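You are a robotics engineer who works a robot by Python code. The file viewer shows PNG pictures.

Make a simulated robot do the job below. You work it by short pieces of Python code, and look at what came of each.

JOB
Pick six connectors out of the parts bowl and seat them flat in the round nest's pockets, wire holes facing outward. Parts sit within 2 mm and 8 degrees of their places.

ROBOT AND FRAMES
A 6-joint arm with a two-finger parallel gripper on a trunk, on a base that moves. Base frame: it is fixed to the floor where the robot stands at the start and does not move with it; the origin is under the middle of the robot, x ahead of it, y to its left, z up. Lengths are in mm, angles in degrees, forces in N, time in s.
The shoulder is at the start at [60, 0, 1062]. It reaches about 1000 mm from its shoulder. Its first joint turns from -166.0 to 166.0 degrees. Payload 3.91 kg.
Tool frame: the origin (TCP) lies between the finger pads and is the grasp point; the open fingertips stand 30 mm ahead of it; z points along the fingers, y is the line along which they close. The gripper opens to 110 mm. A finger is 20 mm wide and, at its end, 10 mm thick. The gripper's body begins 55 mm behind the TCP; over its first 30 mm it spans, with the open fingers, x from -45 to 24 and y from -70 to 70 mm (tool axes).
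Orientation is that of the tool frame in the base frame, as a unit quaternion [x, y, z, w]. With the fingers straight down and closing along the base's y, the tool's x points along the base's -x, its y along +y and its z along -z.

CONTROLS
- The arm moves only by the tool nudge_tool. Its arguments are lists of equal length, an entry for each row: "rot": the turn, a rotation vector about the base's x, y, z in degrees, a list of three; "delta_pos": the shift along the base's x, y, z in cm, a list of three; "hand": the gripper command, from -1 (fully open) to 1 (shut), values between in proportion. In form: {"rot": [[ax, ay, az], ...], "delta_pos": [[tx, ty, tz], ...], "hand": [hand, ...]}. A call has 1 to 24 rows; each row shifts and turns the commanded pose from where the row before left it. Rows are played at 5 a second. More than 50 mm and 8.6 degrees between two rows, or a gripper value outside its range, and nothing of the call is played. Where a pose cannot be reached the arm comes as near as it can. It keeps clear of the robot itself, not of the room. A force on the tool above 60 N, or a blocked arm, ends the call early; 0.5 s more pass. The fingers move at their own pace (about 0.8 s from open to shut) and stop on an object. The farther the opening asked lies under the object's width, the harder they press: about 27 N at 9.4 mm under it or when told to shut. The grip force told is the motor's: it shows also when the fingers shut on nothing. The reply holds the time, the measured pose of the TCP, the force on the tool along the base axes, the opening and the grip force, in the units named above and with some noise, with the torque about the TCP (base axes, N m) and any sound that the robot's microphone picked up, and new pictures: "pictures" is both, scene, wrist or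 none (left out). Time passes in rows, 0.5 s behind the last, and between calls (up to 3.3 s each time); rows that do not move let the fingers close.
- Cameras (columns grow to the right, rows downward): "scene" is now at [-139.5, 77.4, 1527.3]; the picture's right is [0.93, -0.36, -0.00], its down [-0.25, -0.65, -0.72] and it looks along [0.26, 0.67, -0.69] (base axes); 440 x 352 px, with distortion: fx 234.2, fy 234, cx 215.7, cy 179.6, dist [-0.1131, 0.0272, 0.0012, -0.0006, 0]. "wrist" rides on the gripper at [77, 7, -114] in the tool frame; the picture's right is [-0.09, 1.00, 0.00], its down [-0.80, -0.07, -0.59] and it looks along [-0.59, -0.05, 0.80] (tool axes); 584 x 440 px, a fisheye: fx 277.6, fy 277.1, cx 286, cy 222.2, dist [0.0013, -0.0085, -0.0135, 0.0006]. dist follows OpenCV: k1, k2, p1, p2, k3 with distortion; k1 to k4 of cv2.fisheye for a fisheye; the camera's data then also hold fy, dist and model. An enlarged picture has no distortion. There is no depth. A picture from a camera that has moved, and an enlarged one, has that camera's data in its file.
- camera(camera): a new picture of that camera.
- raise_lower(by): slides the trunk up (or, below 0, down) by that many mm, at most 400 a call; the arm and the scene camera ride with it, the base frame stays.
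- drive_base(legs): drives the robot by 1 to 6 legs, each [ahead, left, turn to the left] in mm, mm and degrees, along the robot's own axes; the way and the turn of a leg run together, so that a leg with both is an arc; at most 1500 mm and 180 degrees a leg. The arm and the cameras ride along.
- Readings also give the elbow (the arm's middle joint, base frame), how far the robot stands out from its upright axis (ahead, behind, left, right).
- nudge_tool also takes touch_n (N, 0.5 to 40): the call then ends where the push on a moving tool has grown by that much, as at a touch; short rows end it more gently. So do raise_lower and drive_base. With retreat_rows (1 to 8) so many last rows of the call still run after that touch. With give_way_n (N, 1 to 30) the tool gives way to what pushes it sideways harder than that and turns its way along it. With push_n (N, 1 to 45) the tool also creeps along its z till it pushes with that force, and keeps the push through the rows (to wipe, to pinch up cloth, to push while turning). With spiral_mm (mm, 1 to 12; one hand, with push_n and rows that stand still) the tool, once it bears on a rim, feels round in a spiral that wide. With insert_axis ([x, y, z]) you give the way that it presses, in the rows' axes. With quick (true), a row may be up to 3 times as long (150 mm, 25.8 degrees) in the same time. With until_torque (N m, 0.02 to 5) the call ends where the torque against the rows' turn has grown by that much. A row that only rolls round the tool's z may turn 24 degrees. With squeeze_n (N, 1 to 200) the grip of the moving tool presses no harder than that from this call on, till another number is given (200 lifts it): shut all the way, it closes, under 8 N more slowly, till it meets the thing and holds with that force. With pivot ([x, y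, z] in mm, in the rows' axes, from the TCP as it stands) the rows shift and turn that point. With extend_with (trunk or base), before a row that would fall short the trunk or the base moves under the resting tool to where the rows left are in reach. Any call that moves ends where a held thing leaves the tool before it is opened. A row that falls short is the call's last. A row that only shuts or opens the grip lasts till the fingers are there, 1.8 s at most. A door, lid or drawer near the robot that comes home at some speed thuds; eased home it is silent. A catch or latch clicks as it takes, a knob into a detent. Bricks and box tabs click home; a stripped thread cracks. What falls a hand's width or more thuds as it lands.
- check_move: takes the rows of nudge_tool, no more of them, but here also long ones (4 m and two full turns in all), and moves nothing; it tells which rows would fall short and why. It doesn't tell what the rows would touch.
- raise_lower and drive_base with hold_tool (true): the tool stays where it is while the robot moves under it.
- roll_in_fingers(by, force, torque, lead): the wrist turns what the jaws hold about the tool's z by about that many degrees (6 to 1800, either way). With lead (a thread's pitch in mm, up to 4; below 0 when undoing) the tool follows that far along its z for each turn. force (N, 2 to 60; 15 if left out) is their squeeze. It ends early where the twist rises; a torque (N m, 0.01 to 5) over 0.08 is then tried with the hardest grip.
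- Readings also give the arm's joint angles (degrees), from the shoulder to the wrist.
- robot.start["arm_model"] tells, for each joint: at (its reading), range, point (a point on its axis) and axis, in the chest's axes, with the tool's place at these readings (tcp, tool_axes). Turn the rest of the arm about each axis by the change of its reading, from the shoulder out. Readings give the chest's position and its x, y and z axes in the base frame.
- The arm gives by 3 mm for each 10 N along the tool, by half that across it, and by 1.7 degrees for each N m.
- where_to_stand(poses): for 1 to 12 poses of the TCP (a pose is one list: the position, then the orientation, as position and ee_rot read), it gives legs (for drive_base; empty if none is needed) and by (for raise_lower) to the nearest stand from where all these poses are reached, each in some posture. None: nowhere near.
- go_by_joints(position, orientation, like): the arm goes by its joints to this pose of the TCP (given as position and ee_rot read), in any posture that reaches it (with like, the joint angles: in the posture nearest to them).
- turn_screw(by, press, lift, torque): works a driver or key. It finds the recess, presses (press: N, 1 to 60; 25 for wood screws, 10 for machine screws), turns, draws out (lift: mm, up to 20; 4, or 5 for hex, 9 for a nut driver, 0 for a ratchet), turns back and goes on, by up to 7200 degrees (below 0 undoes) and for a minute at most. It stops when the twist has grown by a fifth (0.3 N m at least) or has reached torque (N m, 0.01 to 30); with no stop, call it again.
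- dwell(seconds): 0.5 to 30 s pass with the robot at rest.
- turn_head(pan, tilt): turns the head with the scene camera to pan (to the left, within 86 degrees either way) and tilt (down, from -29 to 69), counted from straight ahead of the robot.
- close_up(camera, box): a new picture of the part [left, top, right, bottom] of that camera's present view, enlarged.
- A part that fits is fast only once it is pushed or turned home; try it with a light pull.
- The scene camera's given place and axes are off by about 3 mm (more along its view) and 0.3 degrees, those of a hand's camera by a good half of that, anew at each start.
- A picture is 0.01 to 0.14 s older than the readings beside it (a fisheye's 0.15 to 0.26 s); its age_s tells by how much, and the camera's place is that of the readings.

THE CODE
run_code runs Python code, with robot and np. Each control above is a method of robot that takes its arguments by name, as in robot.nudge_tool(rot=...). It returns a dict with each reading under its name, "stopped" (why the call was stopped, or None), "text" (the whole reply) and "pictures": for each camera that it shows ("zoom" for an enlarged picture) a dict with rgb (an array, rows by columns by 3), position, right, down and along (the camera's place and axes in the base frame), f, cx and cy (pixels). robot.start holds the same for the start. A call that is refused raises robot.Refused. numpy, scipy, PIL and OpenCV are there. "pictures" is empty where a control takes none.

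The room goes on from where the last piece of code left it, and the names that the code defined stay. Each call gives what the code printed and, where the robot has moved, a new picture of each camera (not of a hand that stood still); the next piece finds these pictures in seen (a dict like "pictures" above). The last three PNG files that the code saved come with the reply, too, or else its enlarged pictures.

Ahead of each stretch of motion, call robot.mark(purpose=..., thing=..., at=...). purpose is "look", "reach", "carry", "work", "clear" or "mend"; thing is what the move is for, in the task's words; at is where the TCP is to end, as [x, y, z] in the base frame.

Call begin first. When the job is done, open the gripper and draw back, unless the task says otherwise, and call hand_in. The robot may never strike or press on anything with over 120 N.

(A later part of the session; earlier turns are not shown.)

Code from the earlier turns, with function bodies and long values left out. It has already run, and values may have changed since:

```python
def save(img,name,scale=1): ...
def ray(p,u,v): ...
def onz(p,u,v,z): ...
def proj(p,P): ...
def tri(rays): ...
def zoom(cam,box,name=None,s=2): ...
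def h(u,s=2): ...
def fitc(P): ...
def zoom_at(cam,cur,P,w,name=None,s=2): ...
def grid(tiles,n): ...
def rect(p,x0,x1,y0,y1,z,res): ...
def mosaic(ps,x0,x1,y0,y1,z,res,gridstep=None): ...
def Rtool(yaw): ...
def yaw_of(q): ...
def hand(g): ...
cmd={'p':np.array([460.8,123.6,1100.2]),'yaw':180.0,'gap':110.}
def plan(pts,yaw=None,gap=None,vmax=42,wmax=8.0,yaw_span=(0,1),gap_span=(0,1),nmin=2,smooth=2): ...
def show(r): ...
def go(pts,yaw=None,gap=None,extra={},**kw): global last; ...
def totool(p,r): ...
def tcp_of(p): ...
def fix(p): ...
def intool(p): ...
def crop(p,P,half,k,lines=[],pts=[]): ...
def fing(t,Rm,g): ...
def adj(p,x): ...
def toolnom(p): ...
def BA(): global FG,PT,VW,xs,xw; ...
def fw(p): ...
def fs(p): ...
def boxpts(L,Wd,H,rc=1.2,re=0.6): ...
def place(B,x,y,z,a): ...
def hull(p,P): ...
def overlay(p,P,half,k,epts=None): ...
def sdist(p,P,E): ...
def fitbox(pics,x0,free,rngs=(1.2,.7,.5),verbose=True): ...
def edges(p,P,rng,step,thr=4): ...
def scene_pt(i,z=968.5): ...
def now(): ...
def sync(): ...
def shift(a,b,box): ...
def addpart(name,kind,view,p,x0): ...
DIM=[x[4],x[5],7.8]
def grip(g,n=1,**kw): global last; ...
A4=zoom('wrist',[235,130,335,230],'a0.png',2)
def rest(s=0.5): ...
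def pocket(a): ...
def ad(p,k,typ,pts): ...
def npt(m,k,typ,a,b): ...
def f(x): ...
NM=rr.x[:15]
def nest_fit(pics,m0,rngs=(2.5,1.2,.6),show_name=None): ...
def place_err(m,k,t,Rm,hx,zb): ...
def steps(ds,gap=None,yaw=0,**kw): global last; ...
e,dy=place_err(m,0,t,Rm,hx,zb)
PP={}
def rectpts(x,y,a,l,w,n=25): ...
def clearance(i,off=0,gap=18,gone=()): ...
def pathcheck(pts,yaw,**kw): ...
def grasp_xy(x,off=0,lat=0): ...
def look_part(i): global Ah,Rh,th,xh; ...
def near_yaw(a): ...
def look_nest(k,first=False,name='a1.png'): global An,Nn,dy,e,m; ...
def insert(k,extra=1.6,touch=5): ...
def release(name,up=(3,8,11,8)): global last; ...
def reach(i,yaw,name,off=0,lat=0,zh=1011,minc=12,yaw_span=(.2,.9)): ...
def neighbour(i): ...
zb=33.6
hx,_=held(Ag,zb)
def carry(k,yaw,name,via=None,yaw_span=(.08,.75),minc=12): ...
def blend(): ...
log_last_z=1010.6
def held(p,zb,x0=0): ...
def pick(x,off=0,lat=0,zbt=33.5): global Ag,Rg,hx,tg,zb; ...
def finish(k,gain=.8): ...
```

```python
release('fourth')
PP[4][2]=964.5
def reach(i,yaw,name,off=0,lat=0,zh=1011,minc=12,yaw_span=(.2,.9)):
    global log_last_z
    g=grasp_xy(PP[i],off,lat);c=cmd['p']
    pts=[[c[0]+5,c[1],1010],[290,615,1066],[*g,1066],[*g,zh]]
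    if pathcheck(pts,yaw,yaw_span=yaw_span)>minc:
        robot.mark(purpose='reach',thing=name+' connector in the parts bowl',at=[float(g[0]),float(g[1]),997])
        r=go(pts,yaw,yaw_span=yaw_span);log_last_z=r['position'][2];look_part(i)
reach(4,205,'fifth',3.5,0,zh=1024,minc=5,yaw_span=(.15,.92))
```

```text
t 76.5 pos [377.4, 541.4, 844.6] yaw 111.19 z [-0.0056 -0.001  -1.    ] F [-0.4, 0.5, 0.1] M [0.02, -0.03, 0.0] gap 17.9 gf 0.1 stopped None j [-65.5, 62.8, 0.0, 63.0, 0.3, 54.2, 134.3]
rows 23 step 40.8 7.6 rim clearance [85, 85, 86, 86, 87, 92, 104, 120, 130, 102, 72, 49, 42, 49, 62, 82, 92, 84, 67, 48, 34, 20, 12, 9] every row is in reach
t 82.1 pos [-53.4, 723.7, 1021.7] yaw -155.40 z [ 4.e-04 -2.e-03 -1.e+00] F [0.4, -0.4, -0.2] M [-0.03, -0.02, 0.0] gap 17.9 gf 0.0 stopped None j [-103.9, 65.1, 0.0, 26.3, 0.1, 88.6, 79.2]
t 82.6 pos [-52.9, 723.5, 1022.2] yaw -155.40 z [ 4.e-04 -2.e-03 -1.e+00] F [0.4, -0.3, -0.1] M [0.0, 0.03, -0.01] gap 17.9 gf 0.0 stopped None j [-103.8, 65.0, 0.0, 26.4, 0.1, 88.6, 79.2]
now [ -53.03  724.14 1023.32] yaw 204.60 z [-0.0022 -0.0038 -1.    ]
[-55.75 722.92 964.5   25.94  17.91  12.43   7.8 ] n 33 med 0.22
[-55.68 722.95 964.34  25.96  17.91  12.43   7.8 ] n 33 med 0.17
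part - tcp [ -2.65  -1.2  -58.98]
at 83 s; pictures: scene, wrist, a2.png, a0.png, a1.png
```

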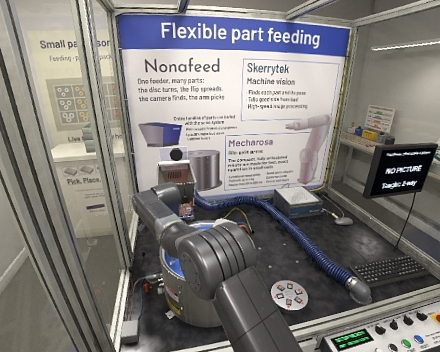

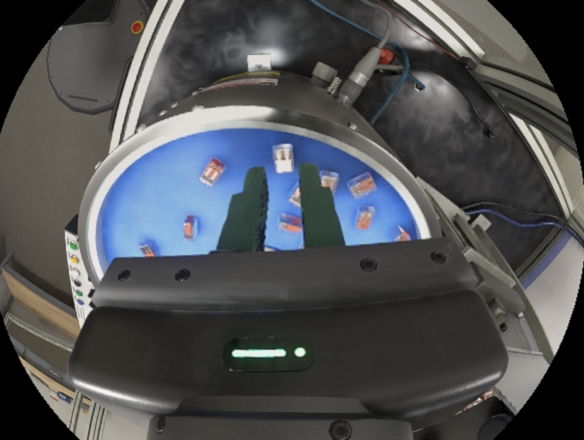

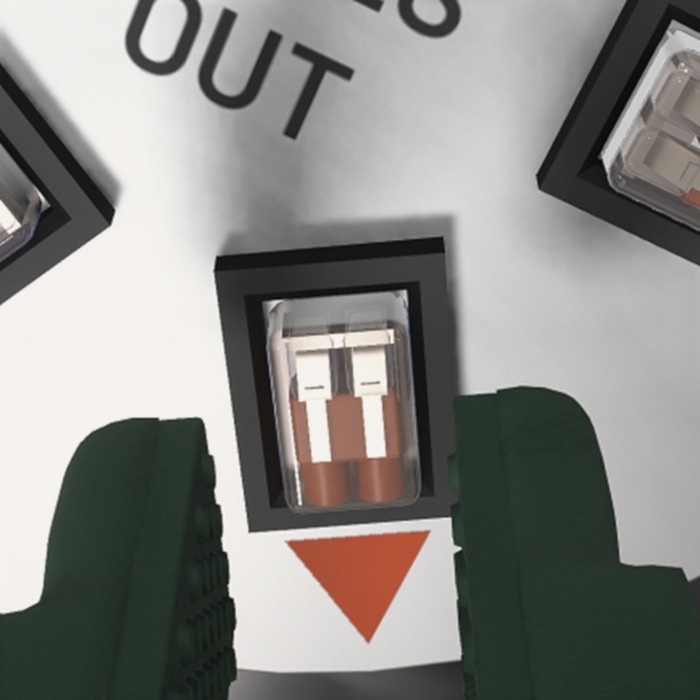

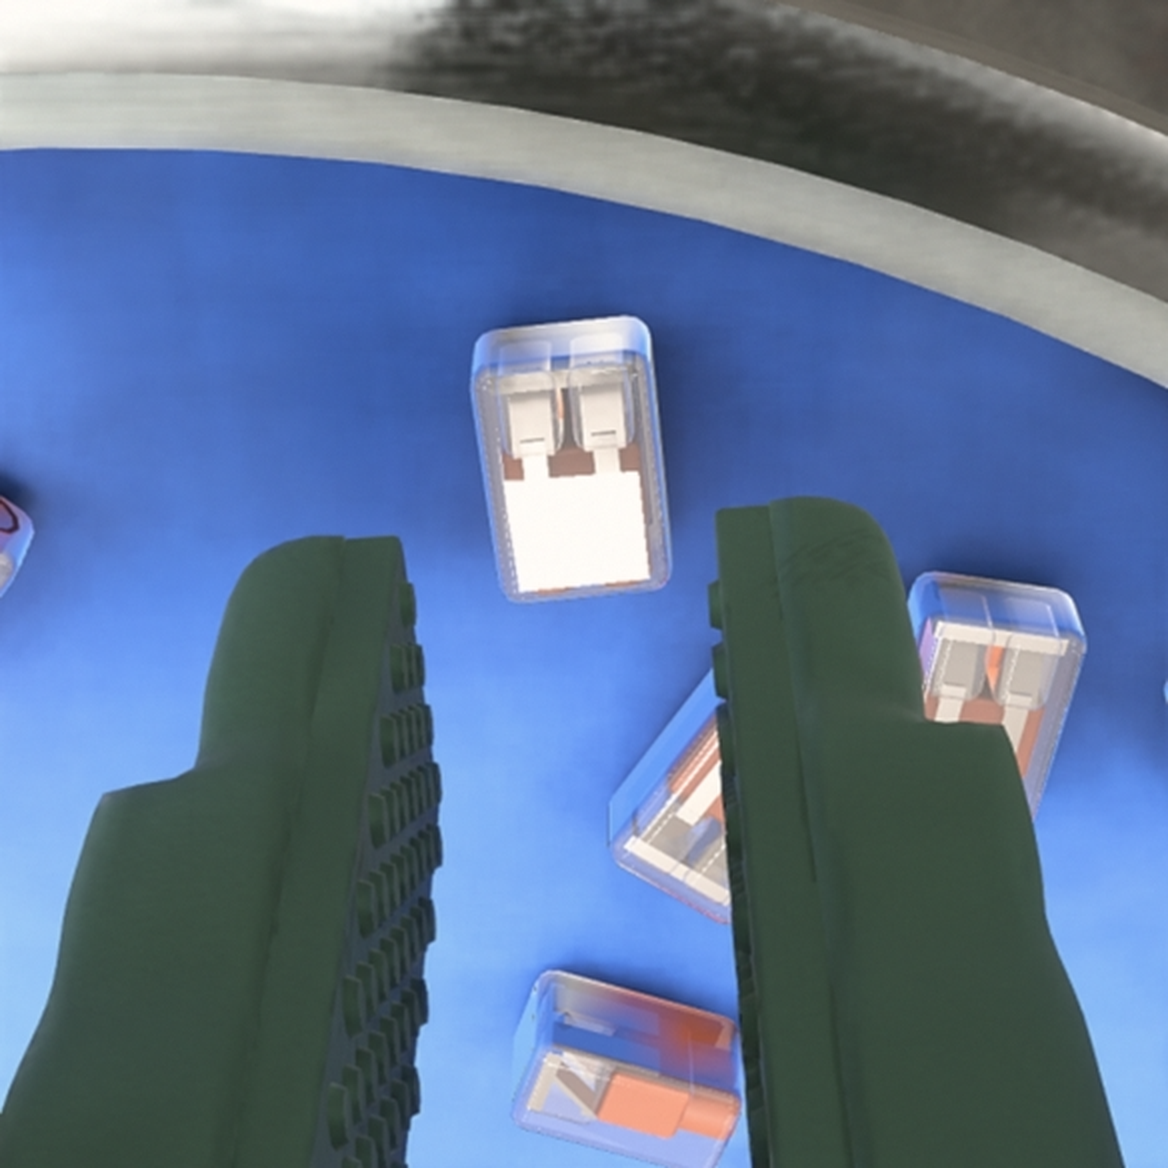

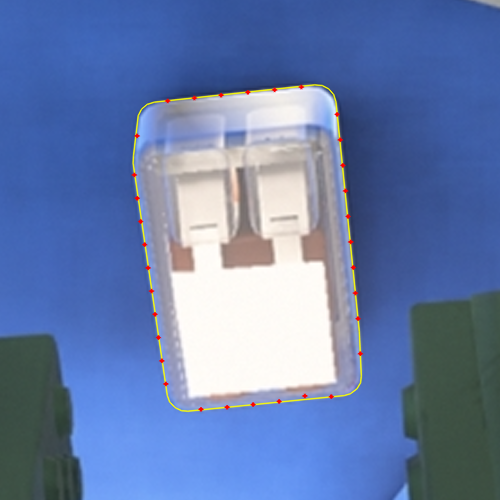

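```python
log_last_z=1022.2
x=blend();PP[4]=x[:4]
for z in (980,985):
    Q=np.array([onz(fw(Ah),*h(u),z) for u in [(10,149),(300,155),(550,188),(720,225),(880,271),(1020,322),(1160,386)]])
    a=np.radians(x[3]);D=Q[:,:2]-x[:2]
    print(z,np.hypot(Q[:,0]-79,Q[:,1]-738).round(1),np.c_[D@[np.cos(a),np.sin(a)],D@[-np.sin(a),np.cos(a)]].round(1).tolist())
for o in (2,3,4): print(clearance(4,o))
# where the finger thickens
q=fw(toolnom(Ah))
for u in [(922,715),(1003,726)]:
    o,d=ray(q,*h(u));print((o+d*(10-o[0])/d[0]).round(1))
```

```text
[-55.84 722.9  964.73  25.93  17.91  12.43   7.8 ] n 33 med 0.15
980 [157.3 157.6 157.7 157.9 158.  158.1 158.1] [[-28.8, -31.3], [-26.5, -13.7], [-22.8, 1.3], [-19.4, 11.6], [-15.4, 21.4], [-11.1, 30.1], [-5.8, 39.1]]
985 [158.8 159.1 159.3 159.4 159.5 159.6 159.4] [[-30.2, -30.0], [-27.9, -12.9], [-24.4, 1.6], [-21.0, 11.6], [-17.2, 21.0], [-13.0, 29.5], [-7.9, 38.2]]
[('wall', 2.3), (29, 5.0), (30, 5.0)]
[('wall', 3.2), (30, 4.0), (29, 4.8)]
[(30, 3.0), ('wall', 4.2), (29, 4.5)]
[10.  19.5  2.2]
[10.  23.5  0.4]
at 83 s; pictures: none, as the robot has not moved
```

```python
PP[0][2]=964.5
if pick(x,3,0): neighbour(0)
```

```text
t 84.6 pos [-52.5, 723.1, 995.5] yaw -153.98 z [ 0.0038 -0.0073 -1.    ] F [-0.2, 0.1, -0.1] M [-0.02, 0.0, -0.01] gap 17.9 gf 0.0 stopped None j [-103.9, 66.1, 0.0, 28.4, 0.0, 85.8, 77.8]
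t 85.5 pos [-52.5, 723.0, 997.9] yaw -154.10 z [ 2.e-03  4.e-04 -1.e+00] F [-0.2, -0.2, 1.2] M [0.0, -0.03, 0.01] gap 11.9 gf 11.2 stopped None j [-103.9, 65.7, 0.0, 29.1, 0.0, 85.0, 77.9]
now [-53.65 722.28 997.99] yaw 206.02 z [-0.e+00  9.e-04 -1.e+00]
zb by reading 33.89999999999998 by camera 33.26134170154353
[  1.85   0.   -33.9    0.    17.91  12.43   7.8 ] n 14 med 0.29
[-28.31 677.73 961.43 161.05  17.91  12.43   7.8 ] n 33 med 0.19
zb by neighbour 36.56683554816925
at 86 s; pictures: scene, wrist, a0.png, a1.png
```

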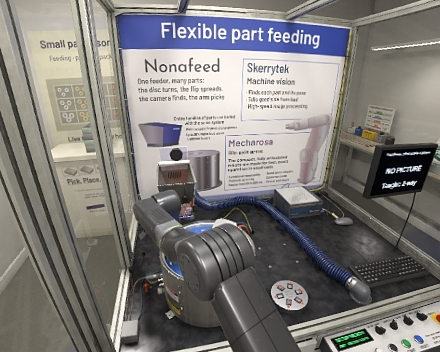

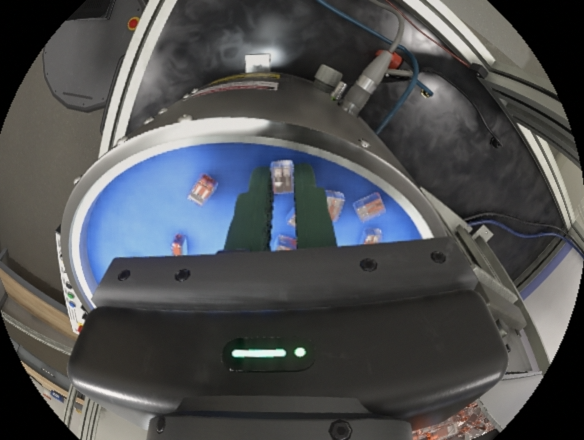

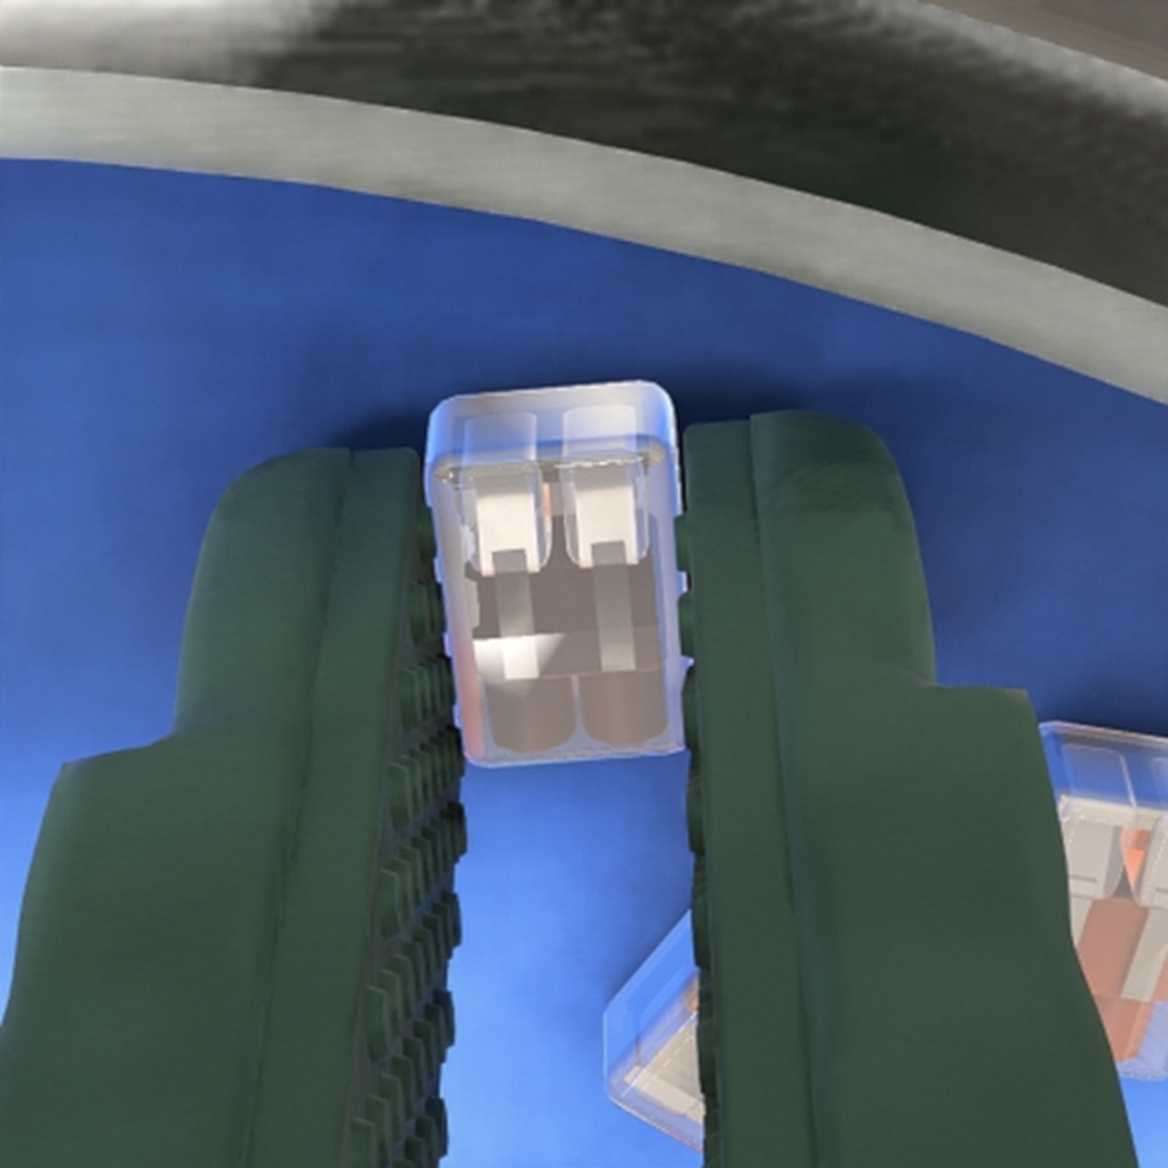

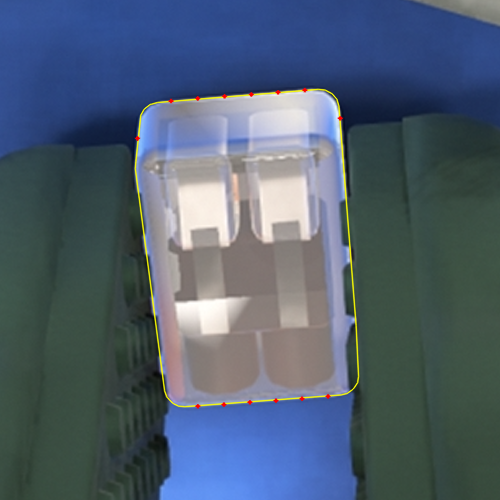

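```python
def held_free(p,x0):
    q=fw(toolnom(p));F=np.diag([1,-1,-1.])
    for k in ['position','right','down','along']: q[k]=F@q[k]
    return fitbox([q],x0,[0,2],rngs=(.7,.5,.5))[0]
held_free(A4,[0.2,0,-33,0]+DIM)
hf=held_free(Ag,hx)
zb=float(np.clip(.6*-hf[2]+.4*33.3,31.5,34.2));hx,_=held(Ag,zb,hx[0])
c=cmd['p'];P=npt(NM,1,'ib',0,0)
carry(1,230.9,'fifth',via=[[c[0],c[1],1030],[c[0]+5,c[1],1066],[290,630,1066],[P[0]+4,P[1],990]],minc=3)
```

```text
[  0.33   0.   -32.64   0.    17.91  12.43   7.8 ] n 14 med 0.13
[  2.11   0.   -33.4    0.    17.91  12.43   7.8 ] n 14 med 0.06
[  2.13   0.   -33.36   0.    17.91  12.43   7.8 ] n 14 med 0.03
rows 24 step 40.6 2.2 rim clearance [3, 3, 3, 8, 27, 46, 66, 90, 96, 83, 61, 48, 41, 41, 58, 86, 93, 85, 82, 83, 82, 82, 82, 82, 82] every row is in reach
at 86 s; pictures: scene, wrist
```

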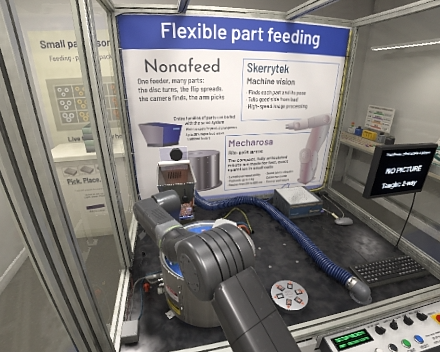

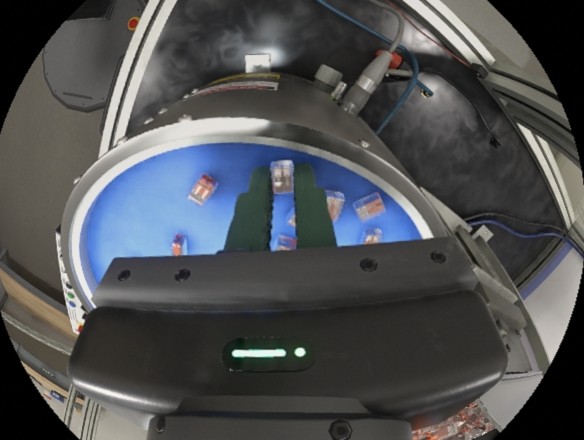

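```python
carry(1,230.9,'fifth',via=[[c[0],c[1],1030],[c[0]+5,c[1],1062],[290,630,1062],[P[0]+4,P[1],990]],minc=2)
```

```text
rows 24 step 40.3 2.2 rim clearance [3, 3, 3, 8, 27, 44, 66, 89, 94, 80, 57, 44, 37, 38, 57, 86, 92, 85, 82, 83, 82, 82, 82, 82, 82] every row is in reach
t 91.5 pos [389.8, 612.3, 827.7] yaw -128.97 z [ 0.0035 -0.0027 -1.    ] F [0.1, 0.2, 0.2] M [0.0, 0.01, 0.0] gap 11.9 gf 10.8 stopped None j [-67.0, 71.8, 0.0, 45.4, -0.2, 62.8, 16.0]
t 92.0 pos [390.0, 612.3, 827.6] yaw -128.97 z [ 0.0035 -0.0027 -1.    ] F [-0.4, 0.3, -0.9] M [-0.01, 0.0, 0.01] gap 11.9 gf 10.5 stopped None j [-67.0, 71.8, 0.0, 45.4, -0.2, 62.8, 16.0]
now [389.86 611.9  829.69] yaw 231.14 z [ 2.0e-04 -5.2e-03 -1.0e+00]
nest [361.95 577.8  786.34  -9.03] n 241 med 0.22
pocket - part [ -1.46  -1.28 -10.  ] yaw -0.17
at 92 s; pictures: scene, wrist, a0.png, a1.png
```

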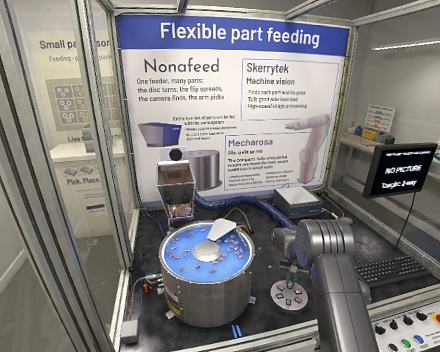

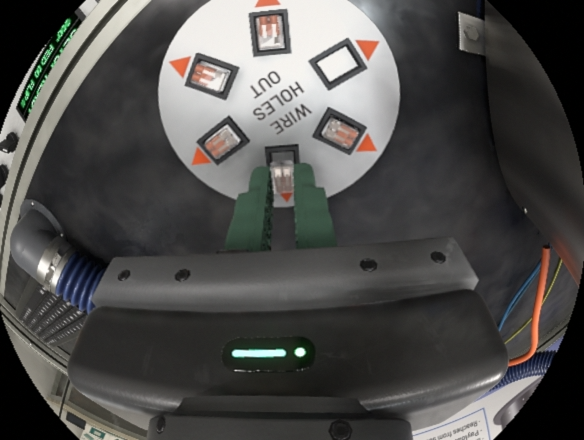

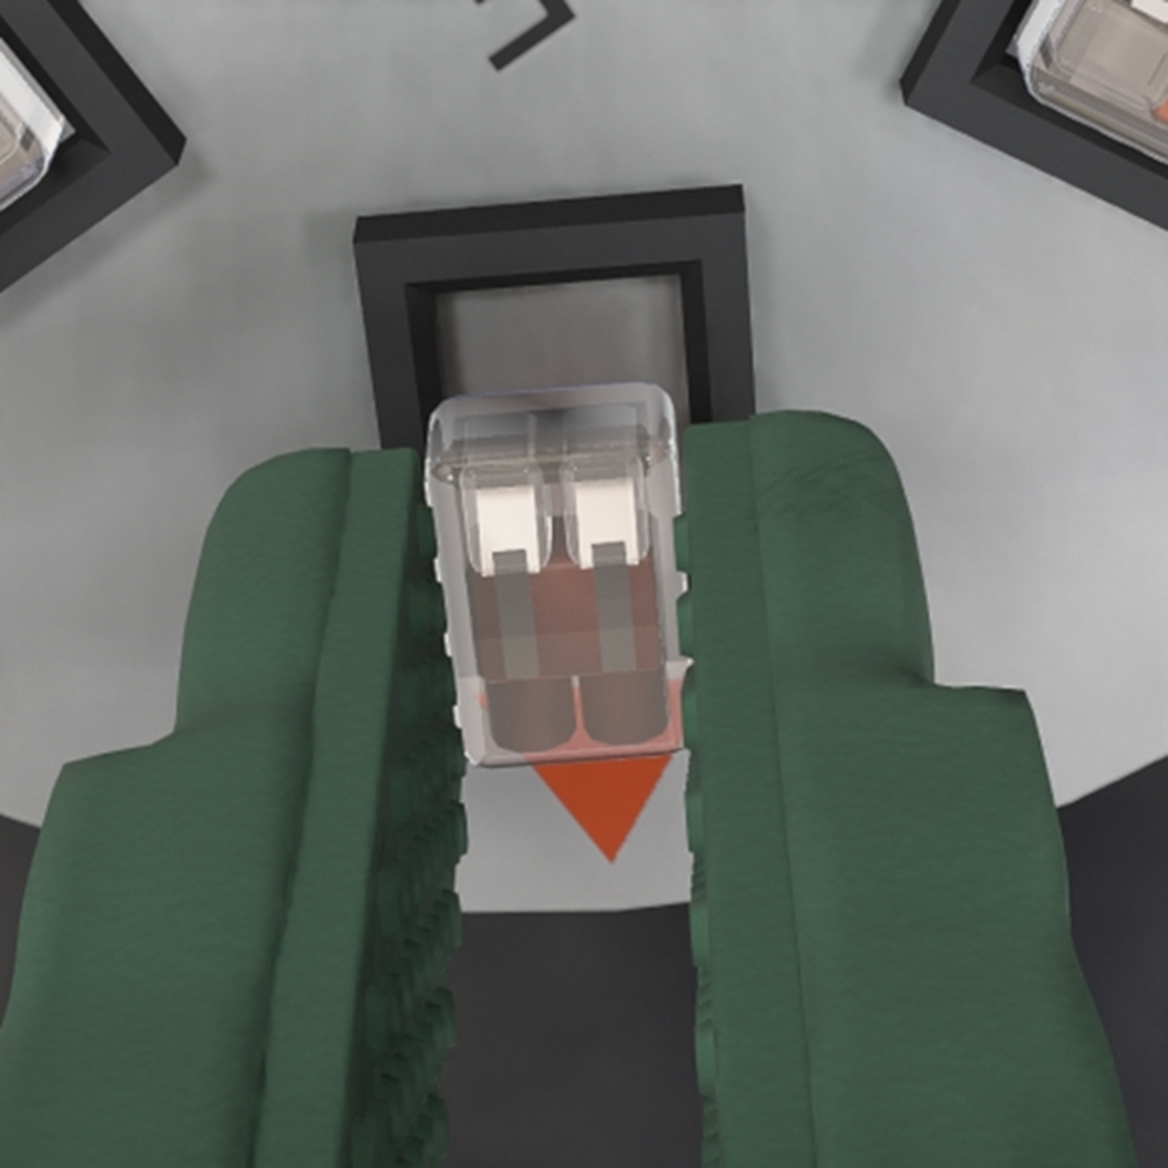

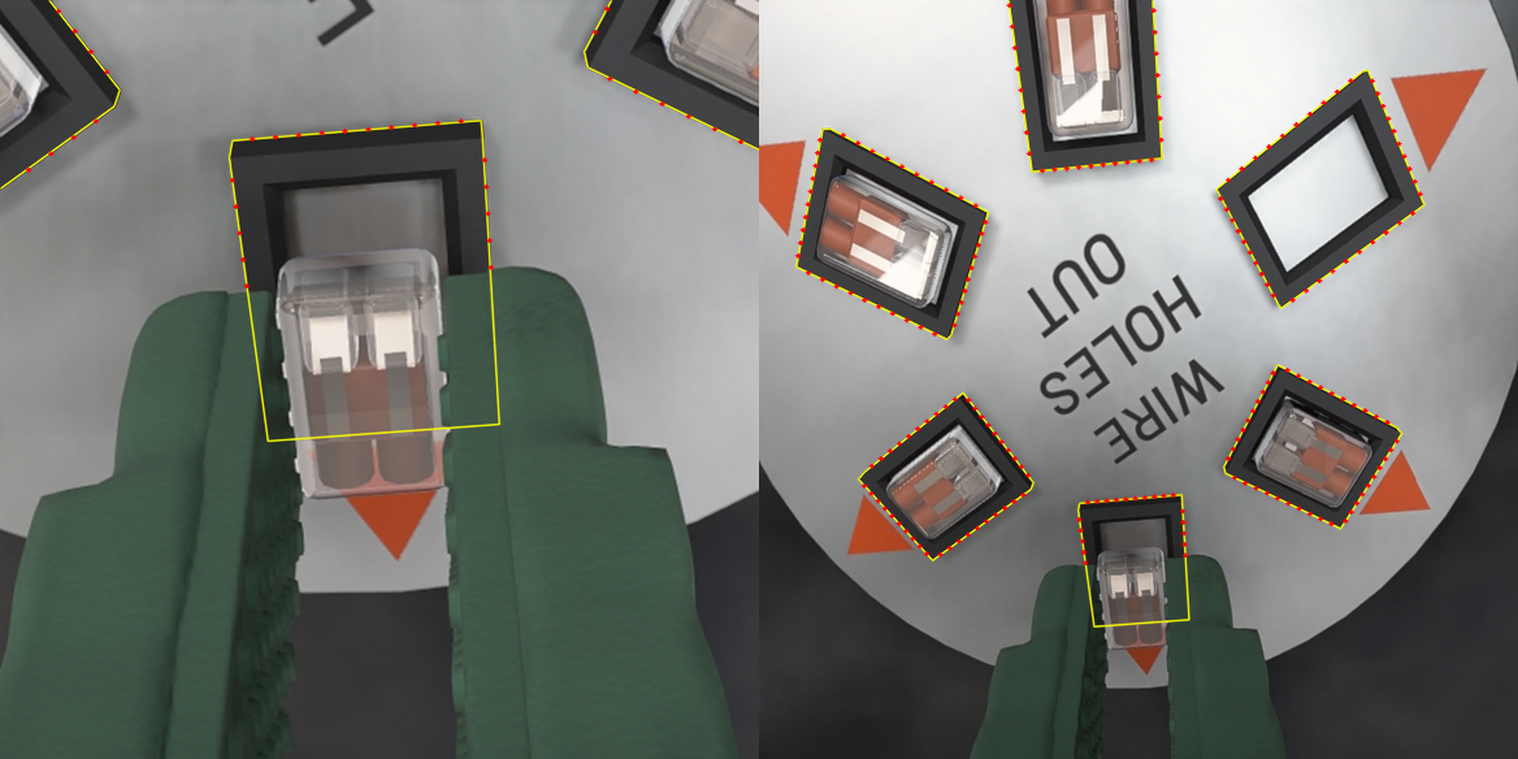

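```python
insert(1,extra=1.2,touch=7)
```

```text
t 93.5 pos [388.6, 610.3, 817.3] yaw -128.97 z [ 0.0035 -0.0027 -1.    ] F [1.9, -1.6, 4.0] M [-0.06, -0.05, -0.01] gap 11.9 gf 10.8 stopped None j [-67.2, 72.5, 0.0, 45.8, -0.3, 61.7, 16.2]
t 94.0 pos [388.5, 610.3, 817.3] yaw -128.97 z [ 0.0035 -0.0027 -1.    ] F [1.7, -0.5, 4.3] M [-0.05, -0.03, -0.01] gap 11.9 gf 11.2 stopped None j [-67.2, 72.5, 0.0, 45.8, -0.3, 61.8, 16.2]
now [387.88 608.26 818.03] yaw 231.05 z [ 0.0014 -0.0056 -1.    ]
nest [361.95 575.37 784.42  -9.09] n 240 med 0.25
pocket - part [ 0.52 -0.09 -0.26] yaw -0.14
tips over floor 3.62
at 94 s; pictures: scene, wrist, a0.png, a1.png
```

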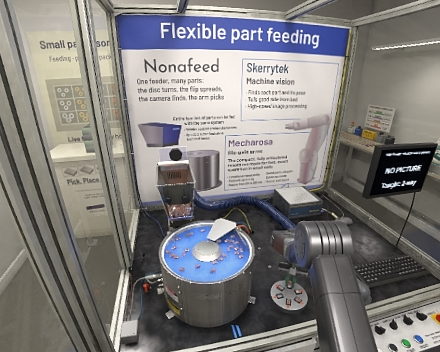

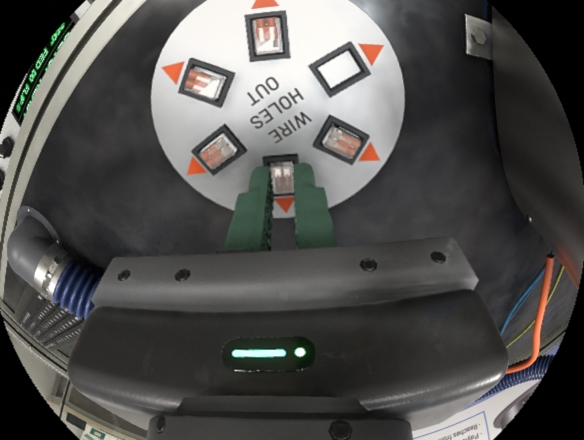

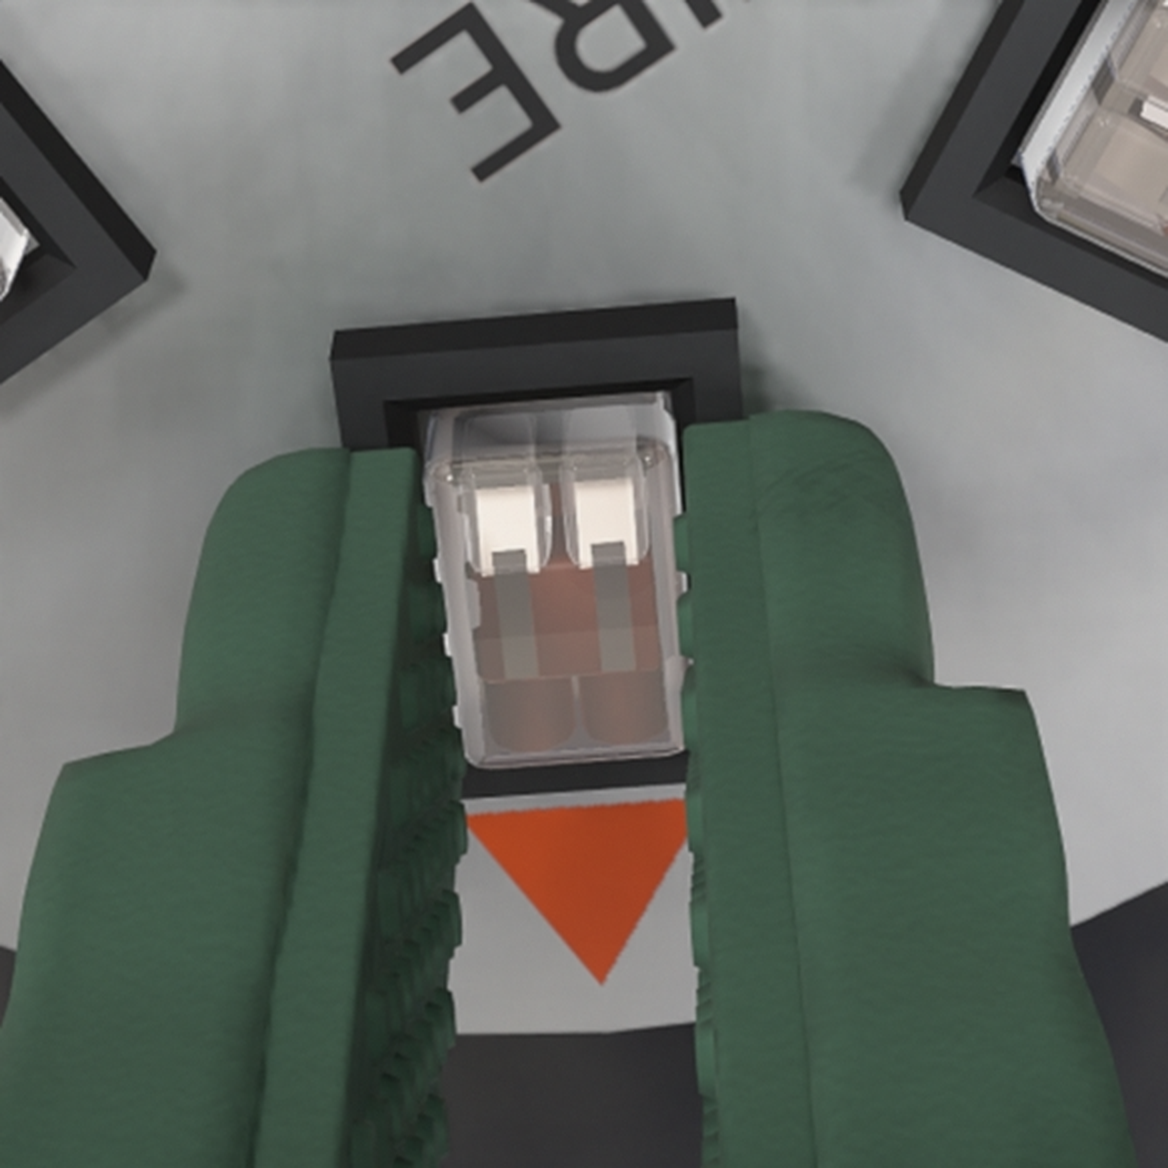

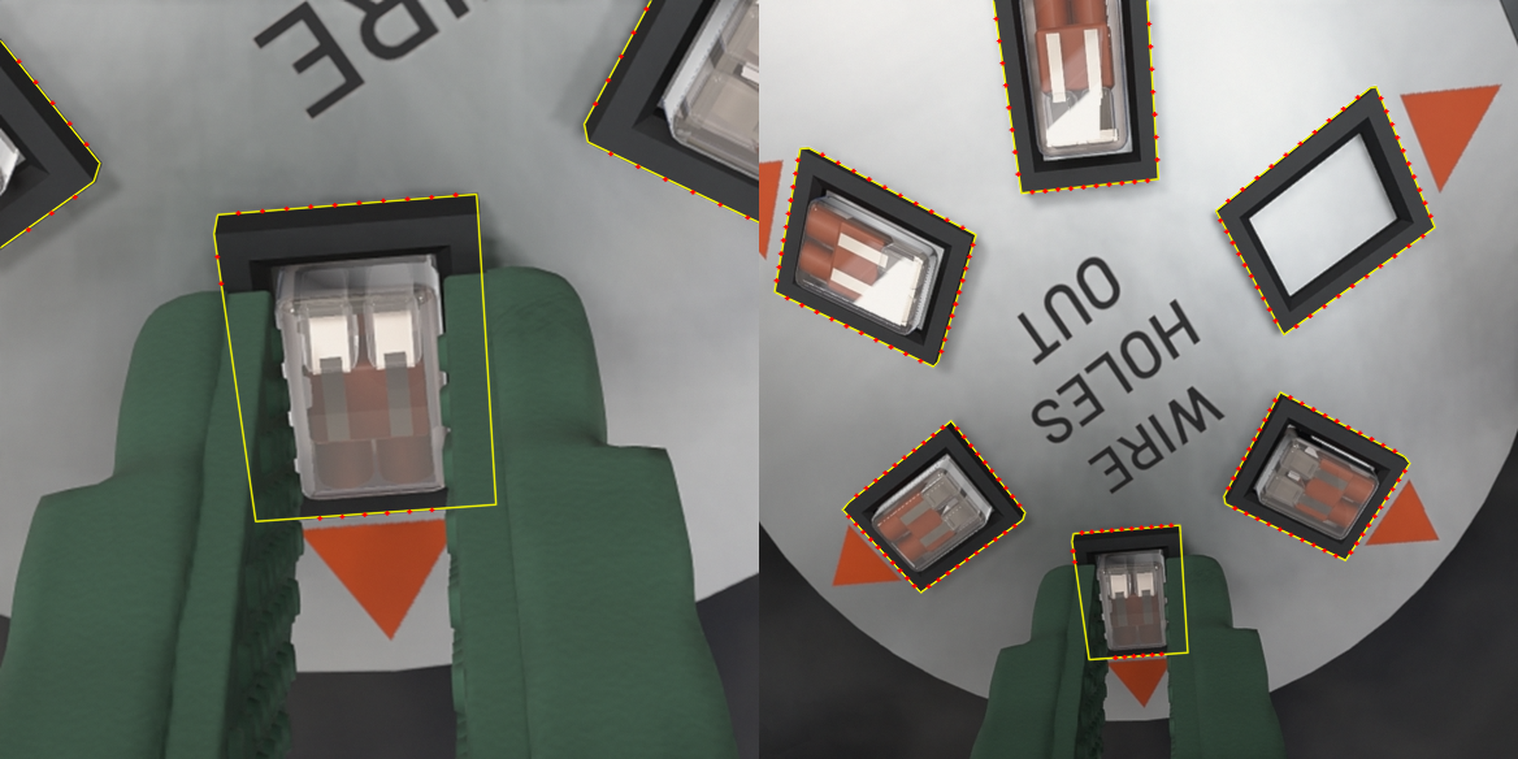

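```python
release('fifth')
PP[0]=np.array([-30.2,679.5,964.5,161.5])
reach(0,341.5,'sixth',-1,0,zh=1021,minc=5,yaw_span=(.04,.97))
```

```text
t 96.1 pos [389.0, 612.6, 844.9] yaw -128.97 z [ 0.0044 -0.0046 -1.    ] F [-1.2, -0.3, 0.5] M [0.0, -0.01, -0.02] gap 17.7 gf 0.0 stopped None j [-67.2, 70.3, 0.0, 45.8, -0.3, 64.1, 16.2]
rows 22 step 40.0 7.7 rim clearance [82, 82, 83, 83, 84, 86, 91, 99, 106, 81, 56, 45, 43, 50, 61, 70, 70, 60, 47, 33, 19, 11, 10] every row is in reach
t 101.6 pos [-29.4, 681.7, 1018.6] yaw -18.42 z [ 2.e-03 -3.e-04 -1.e+00] F [0.1, -0.8, 0.3] M [0.0, 0.01, -0.02] gap 17.7 gf 0.0 stopped None j [-102.9, 57.4, 0.0, 42.3, -0.2, 80.3, -58.6]
t 102.1 pos [-29.6, 681.7, 1018.6] yaw -18.42 z [ 2.e-03 -3.e-04 -1.e+00] F [-0.1, -0.4, 0.5] M [0.02, -0.02, -0.02] gap 17.7 gf 0.0 stopped None j [-103.0, 57.4, 0.0, 42.3, -0.2, 80.3, -58.6]
now [ -30.19  680.52 1019.15] yaw 341.55 z [ 0.0047 -0.0031 -0.9999]
[-28.46 677.98 964.5  160.9   17.91  12.43   7.8 ] n 34 med 0.04
[-28.72 678.09 963.85 160.85  17.91  12.43   7.8 ] n 32 med 0.24
part - tcp [  1.47  -2.42 -55.31]
at 102 s; pictures: scene, wrist, a2.png, a0.png, a1.png
```

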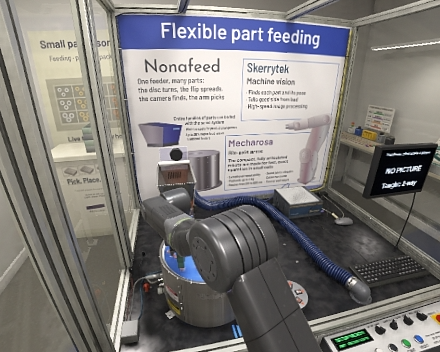

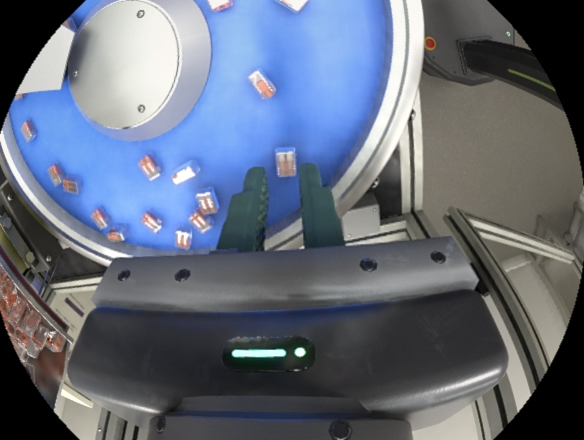

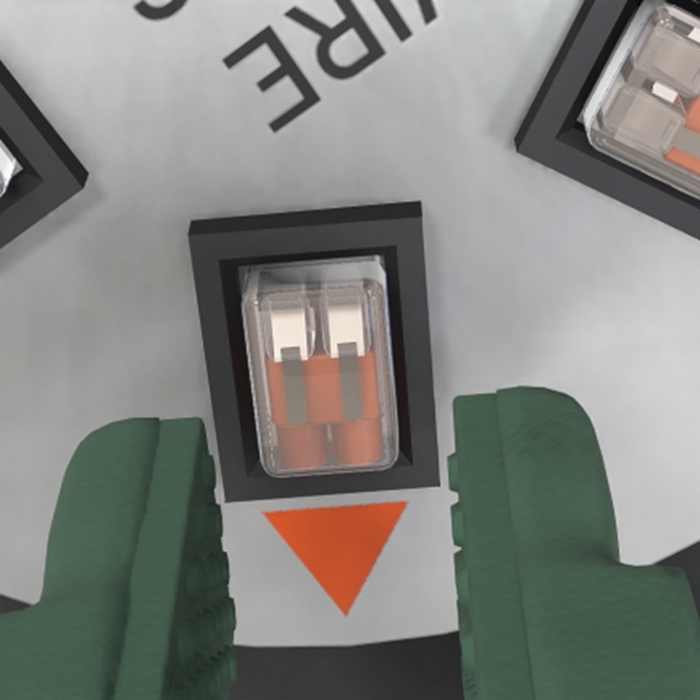

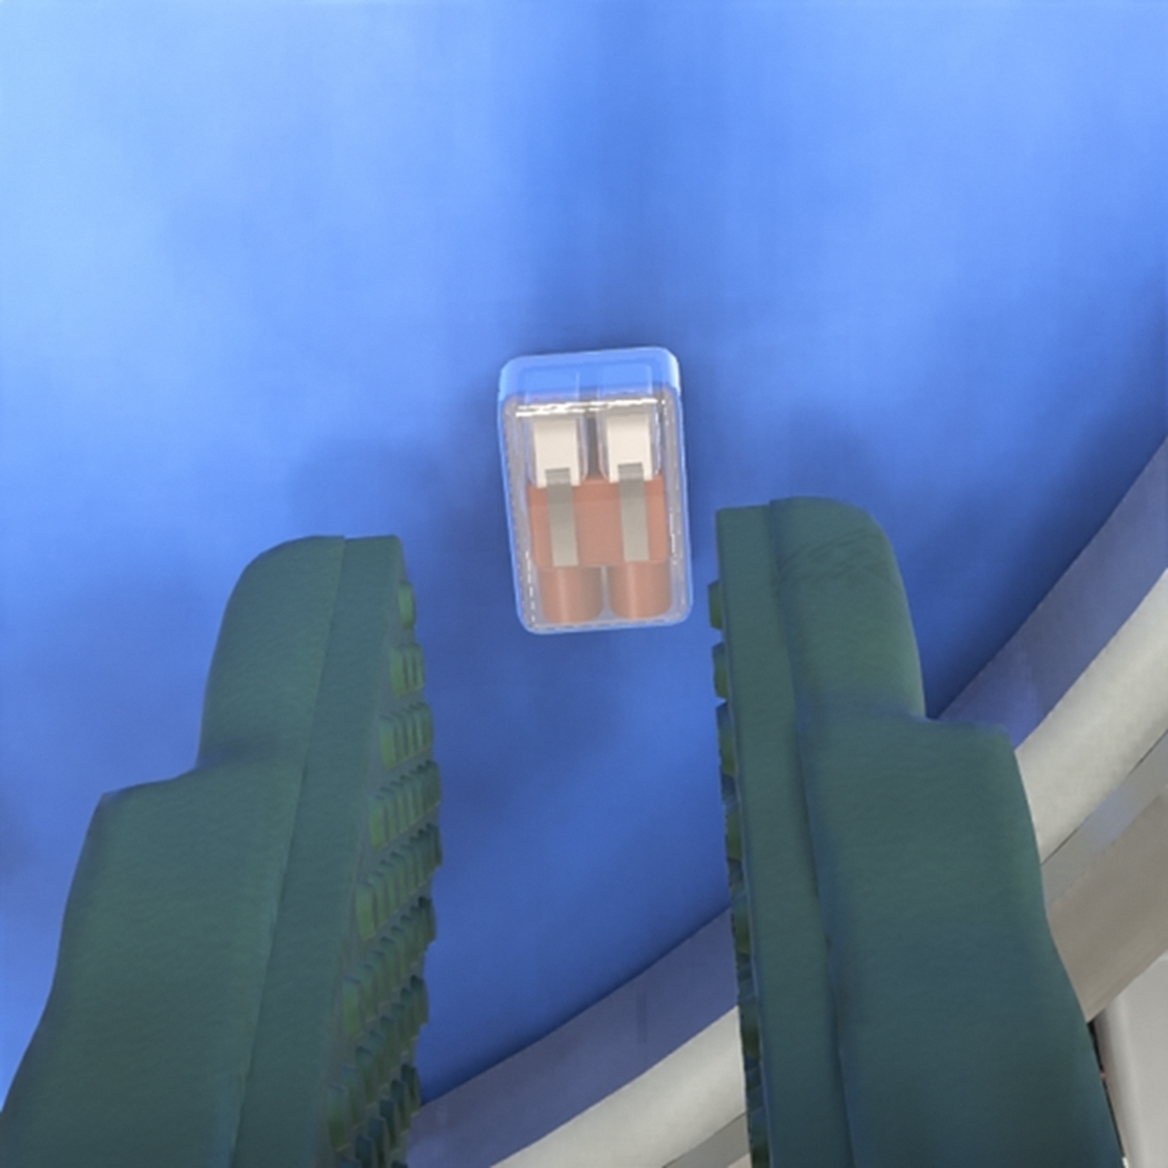

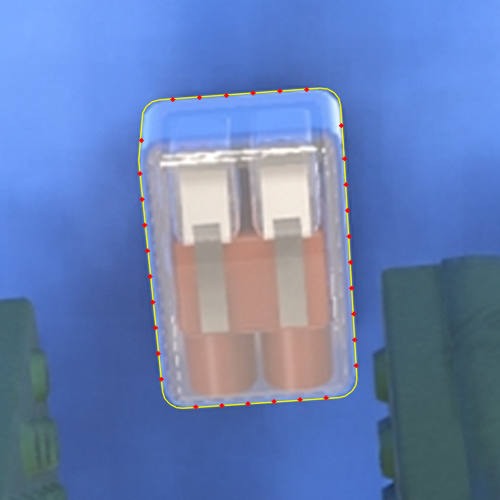

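```python
x=blend()
if pick(x,0,0):
    hf=held_free(Ag,hx)
```

```text
[-28.58 678.03 964.2  160.86  17.91  12.43   7.8 ] n 32 med 0.19
t 103.8 pos [-27.6, 680.3, 996.4] yaw -18.87 z [ 3.9e-03 -7.0e-04 -1.0e+00] F [-0.3, 0.5, -0.3] M [0.02, 0.02, -0.01] gap 17.7 gf 0.1 stopped None j [-102.8, 58.3, 0.0, 44.4, -0.2, 77.4, -58.2]
t 104.7 pos [-27.6, 680.1, 996.3] yaw -18.89 z [-0.0023 -0.0016 -1.    ] F [0.3, -0.4, 0.0] M [0.04, 0.01, 0.03] gap 11.5 gf 11.9 stopped None j [-102.7, 58.2, 0.0, 44.5, 0.1, 77.2, -58.4]
now [-27.78 679.91 996.87] yaw 340.97 z [-7.0e-04 -1.5e-03 -1.0e+00]
zb by reading 32.299999999999955 by camera 32.66729189848854
[ -0.74   0.   -32.3    0.    17.91  12.43   7.8 ] n 16 med 0.24
[ -0.61   0.   -32.06   0.    17.91  12.43   7.8 ] n 16 med 0.01
at 105 s; pictures: scene, wrist, a0.png, a1.png
```

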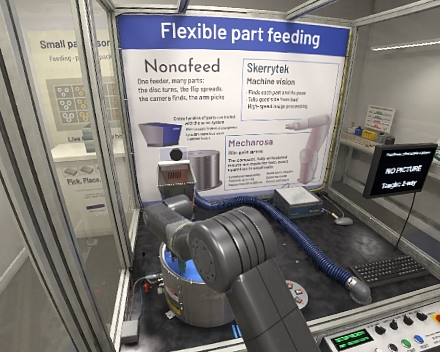

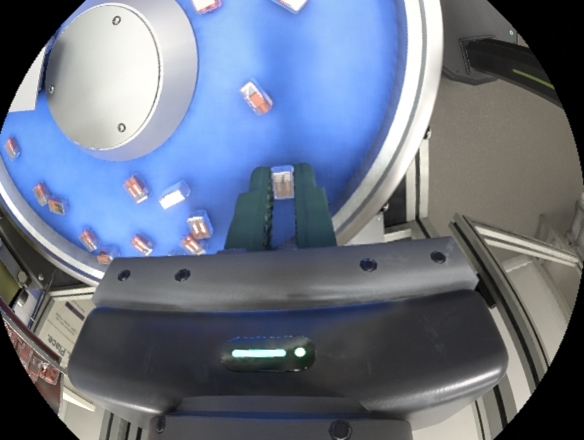

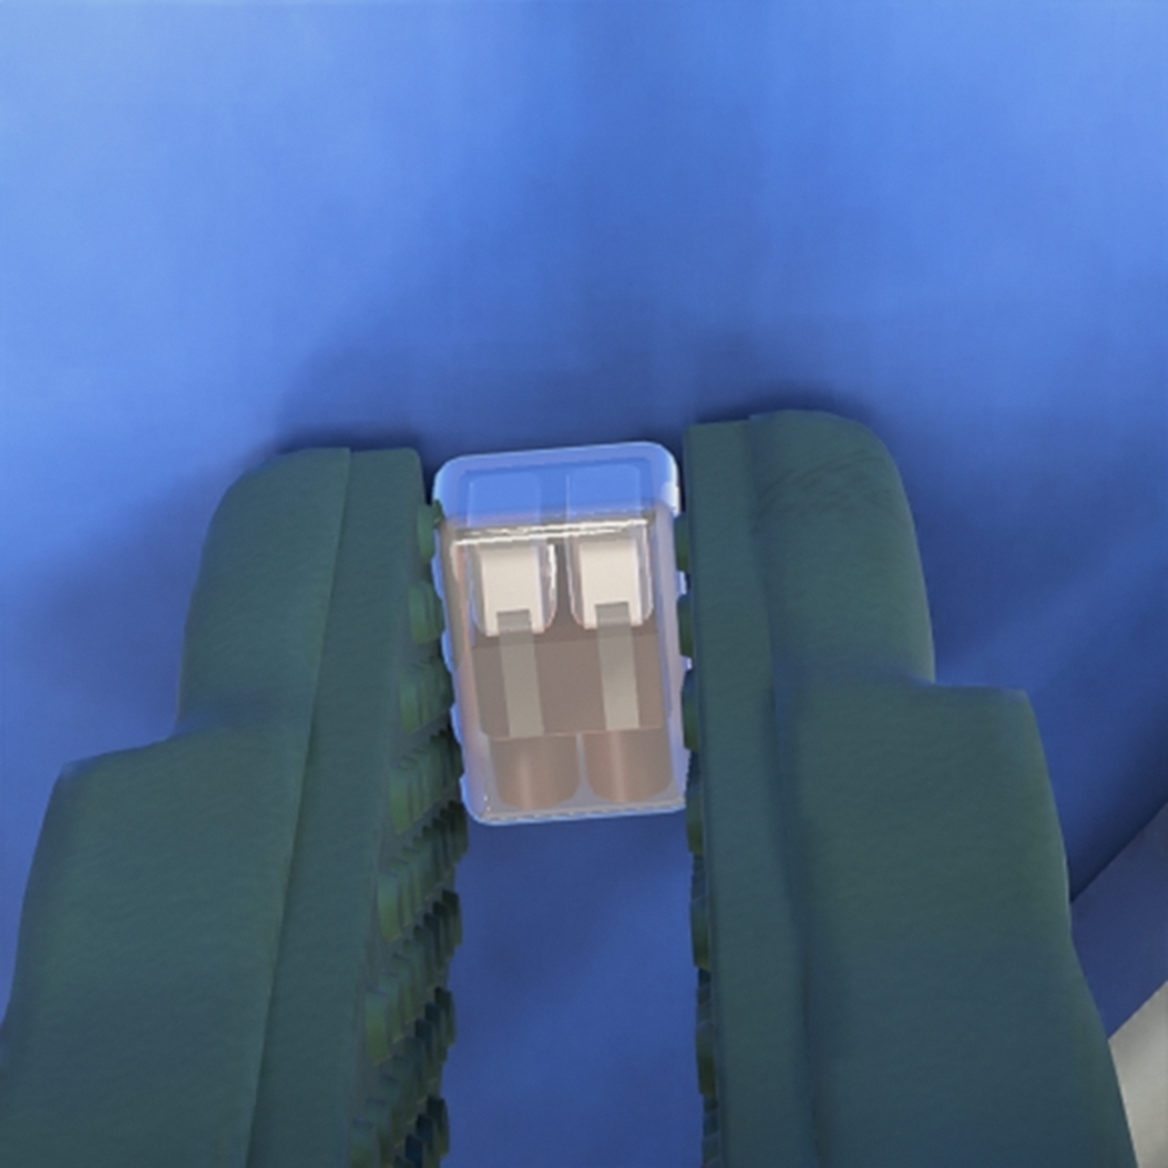

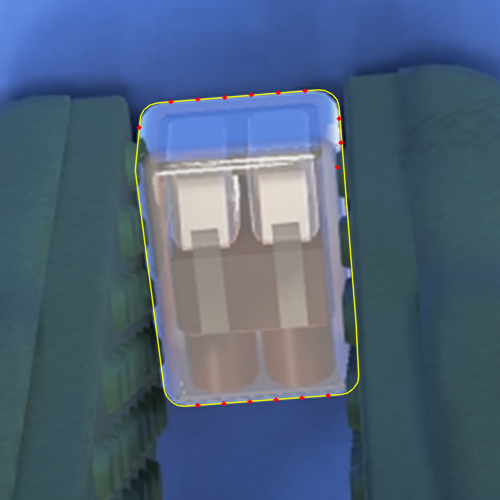

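```python
q=fs(robot.camera(camera='scene')['pictures']['scene'])
l=np.array([np.cos(np.radians(160.4)),np.sin(np.radians(160.4)),0])
for d in (0,65,100,120): print(d,proj(q,np.array([348.5,614.5,1023])+d*l).round(0),proj(q,np.array([348.5,614.5,985])+d*l).round(0))
th_=np.radians(np.arange(-50,20,10));print(proj(q,np.c_[79+177*np.cos(th_),738+177*np.sin(th_),np.full(7,985)]).round(0))
W1=zoom('scene',[120,185,240,281],'a0.png',2.5)
t,Rm=tcp_of(Ag);l=np.array([np.cos(np.radians(192.7)),np.sin(np.radians(192.7)),0])
print([(proj(fs(W1),t+[0,0,205]+d*l)[0]*2.5).round(0).tolist() for d in (0,65,100,120)])
```

```text
0 [[290. 242.]] [[288. 250.]]
65 [[272. 242.]] [[271. 251.]]
100 [[262. 242.]] [[261. 251.]]
120 [[257. 243.]] [[256. 251.]]
[[253. 264.]
 [255. 258.]
 [256. 252.]
 [255. 246.]
 [253. 241.]
 [250. 236.]
 [246. 232.]]
[[548.0, 216.0], [360.0, 275.0], [251.0, 309.0], [186.0, 330.0]]
at 105 s; pictures: a0.png
```

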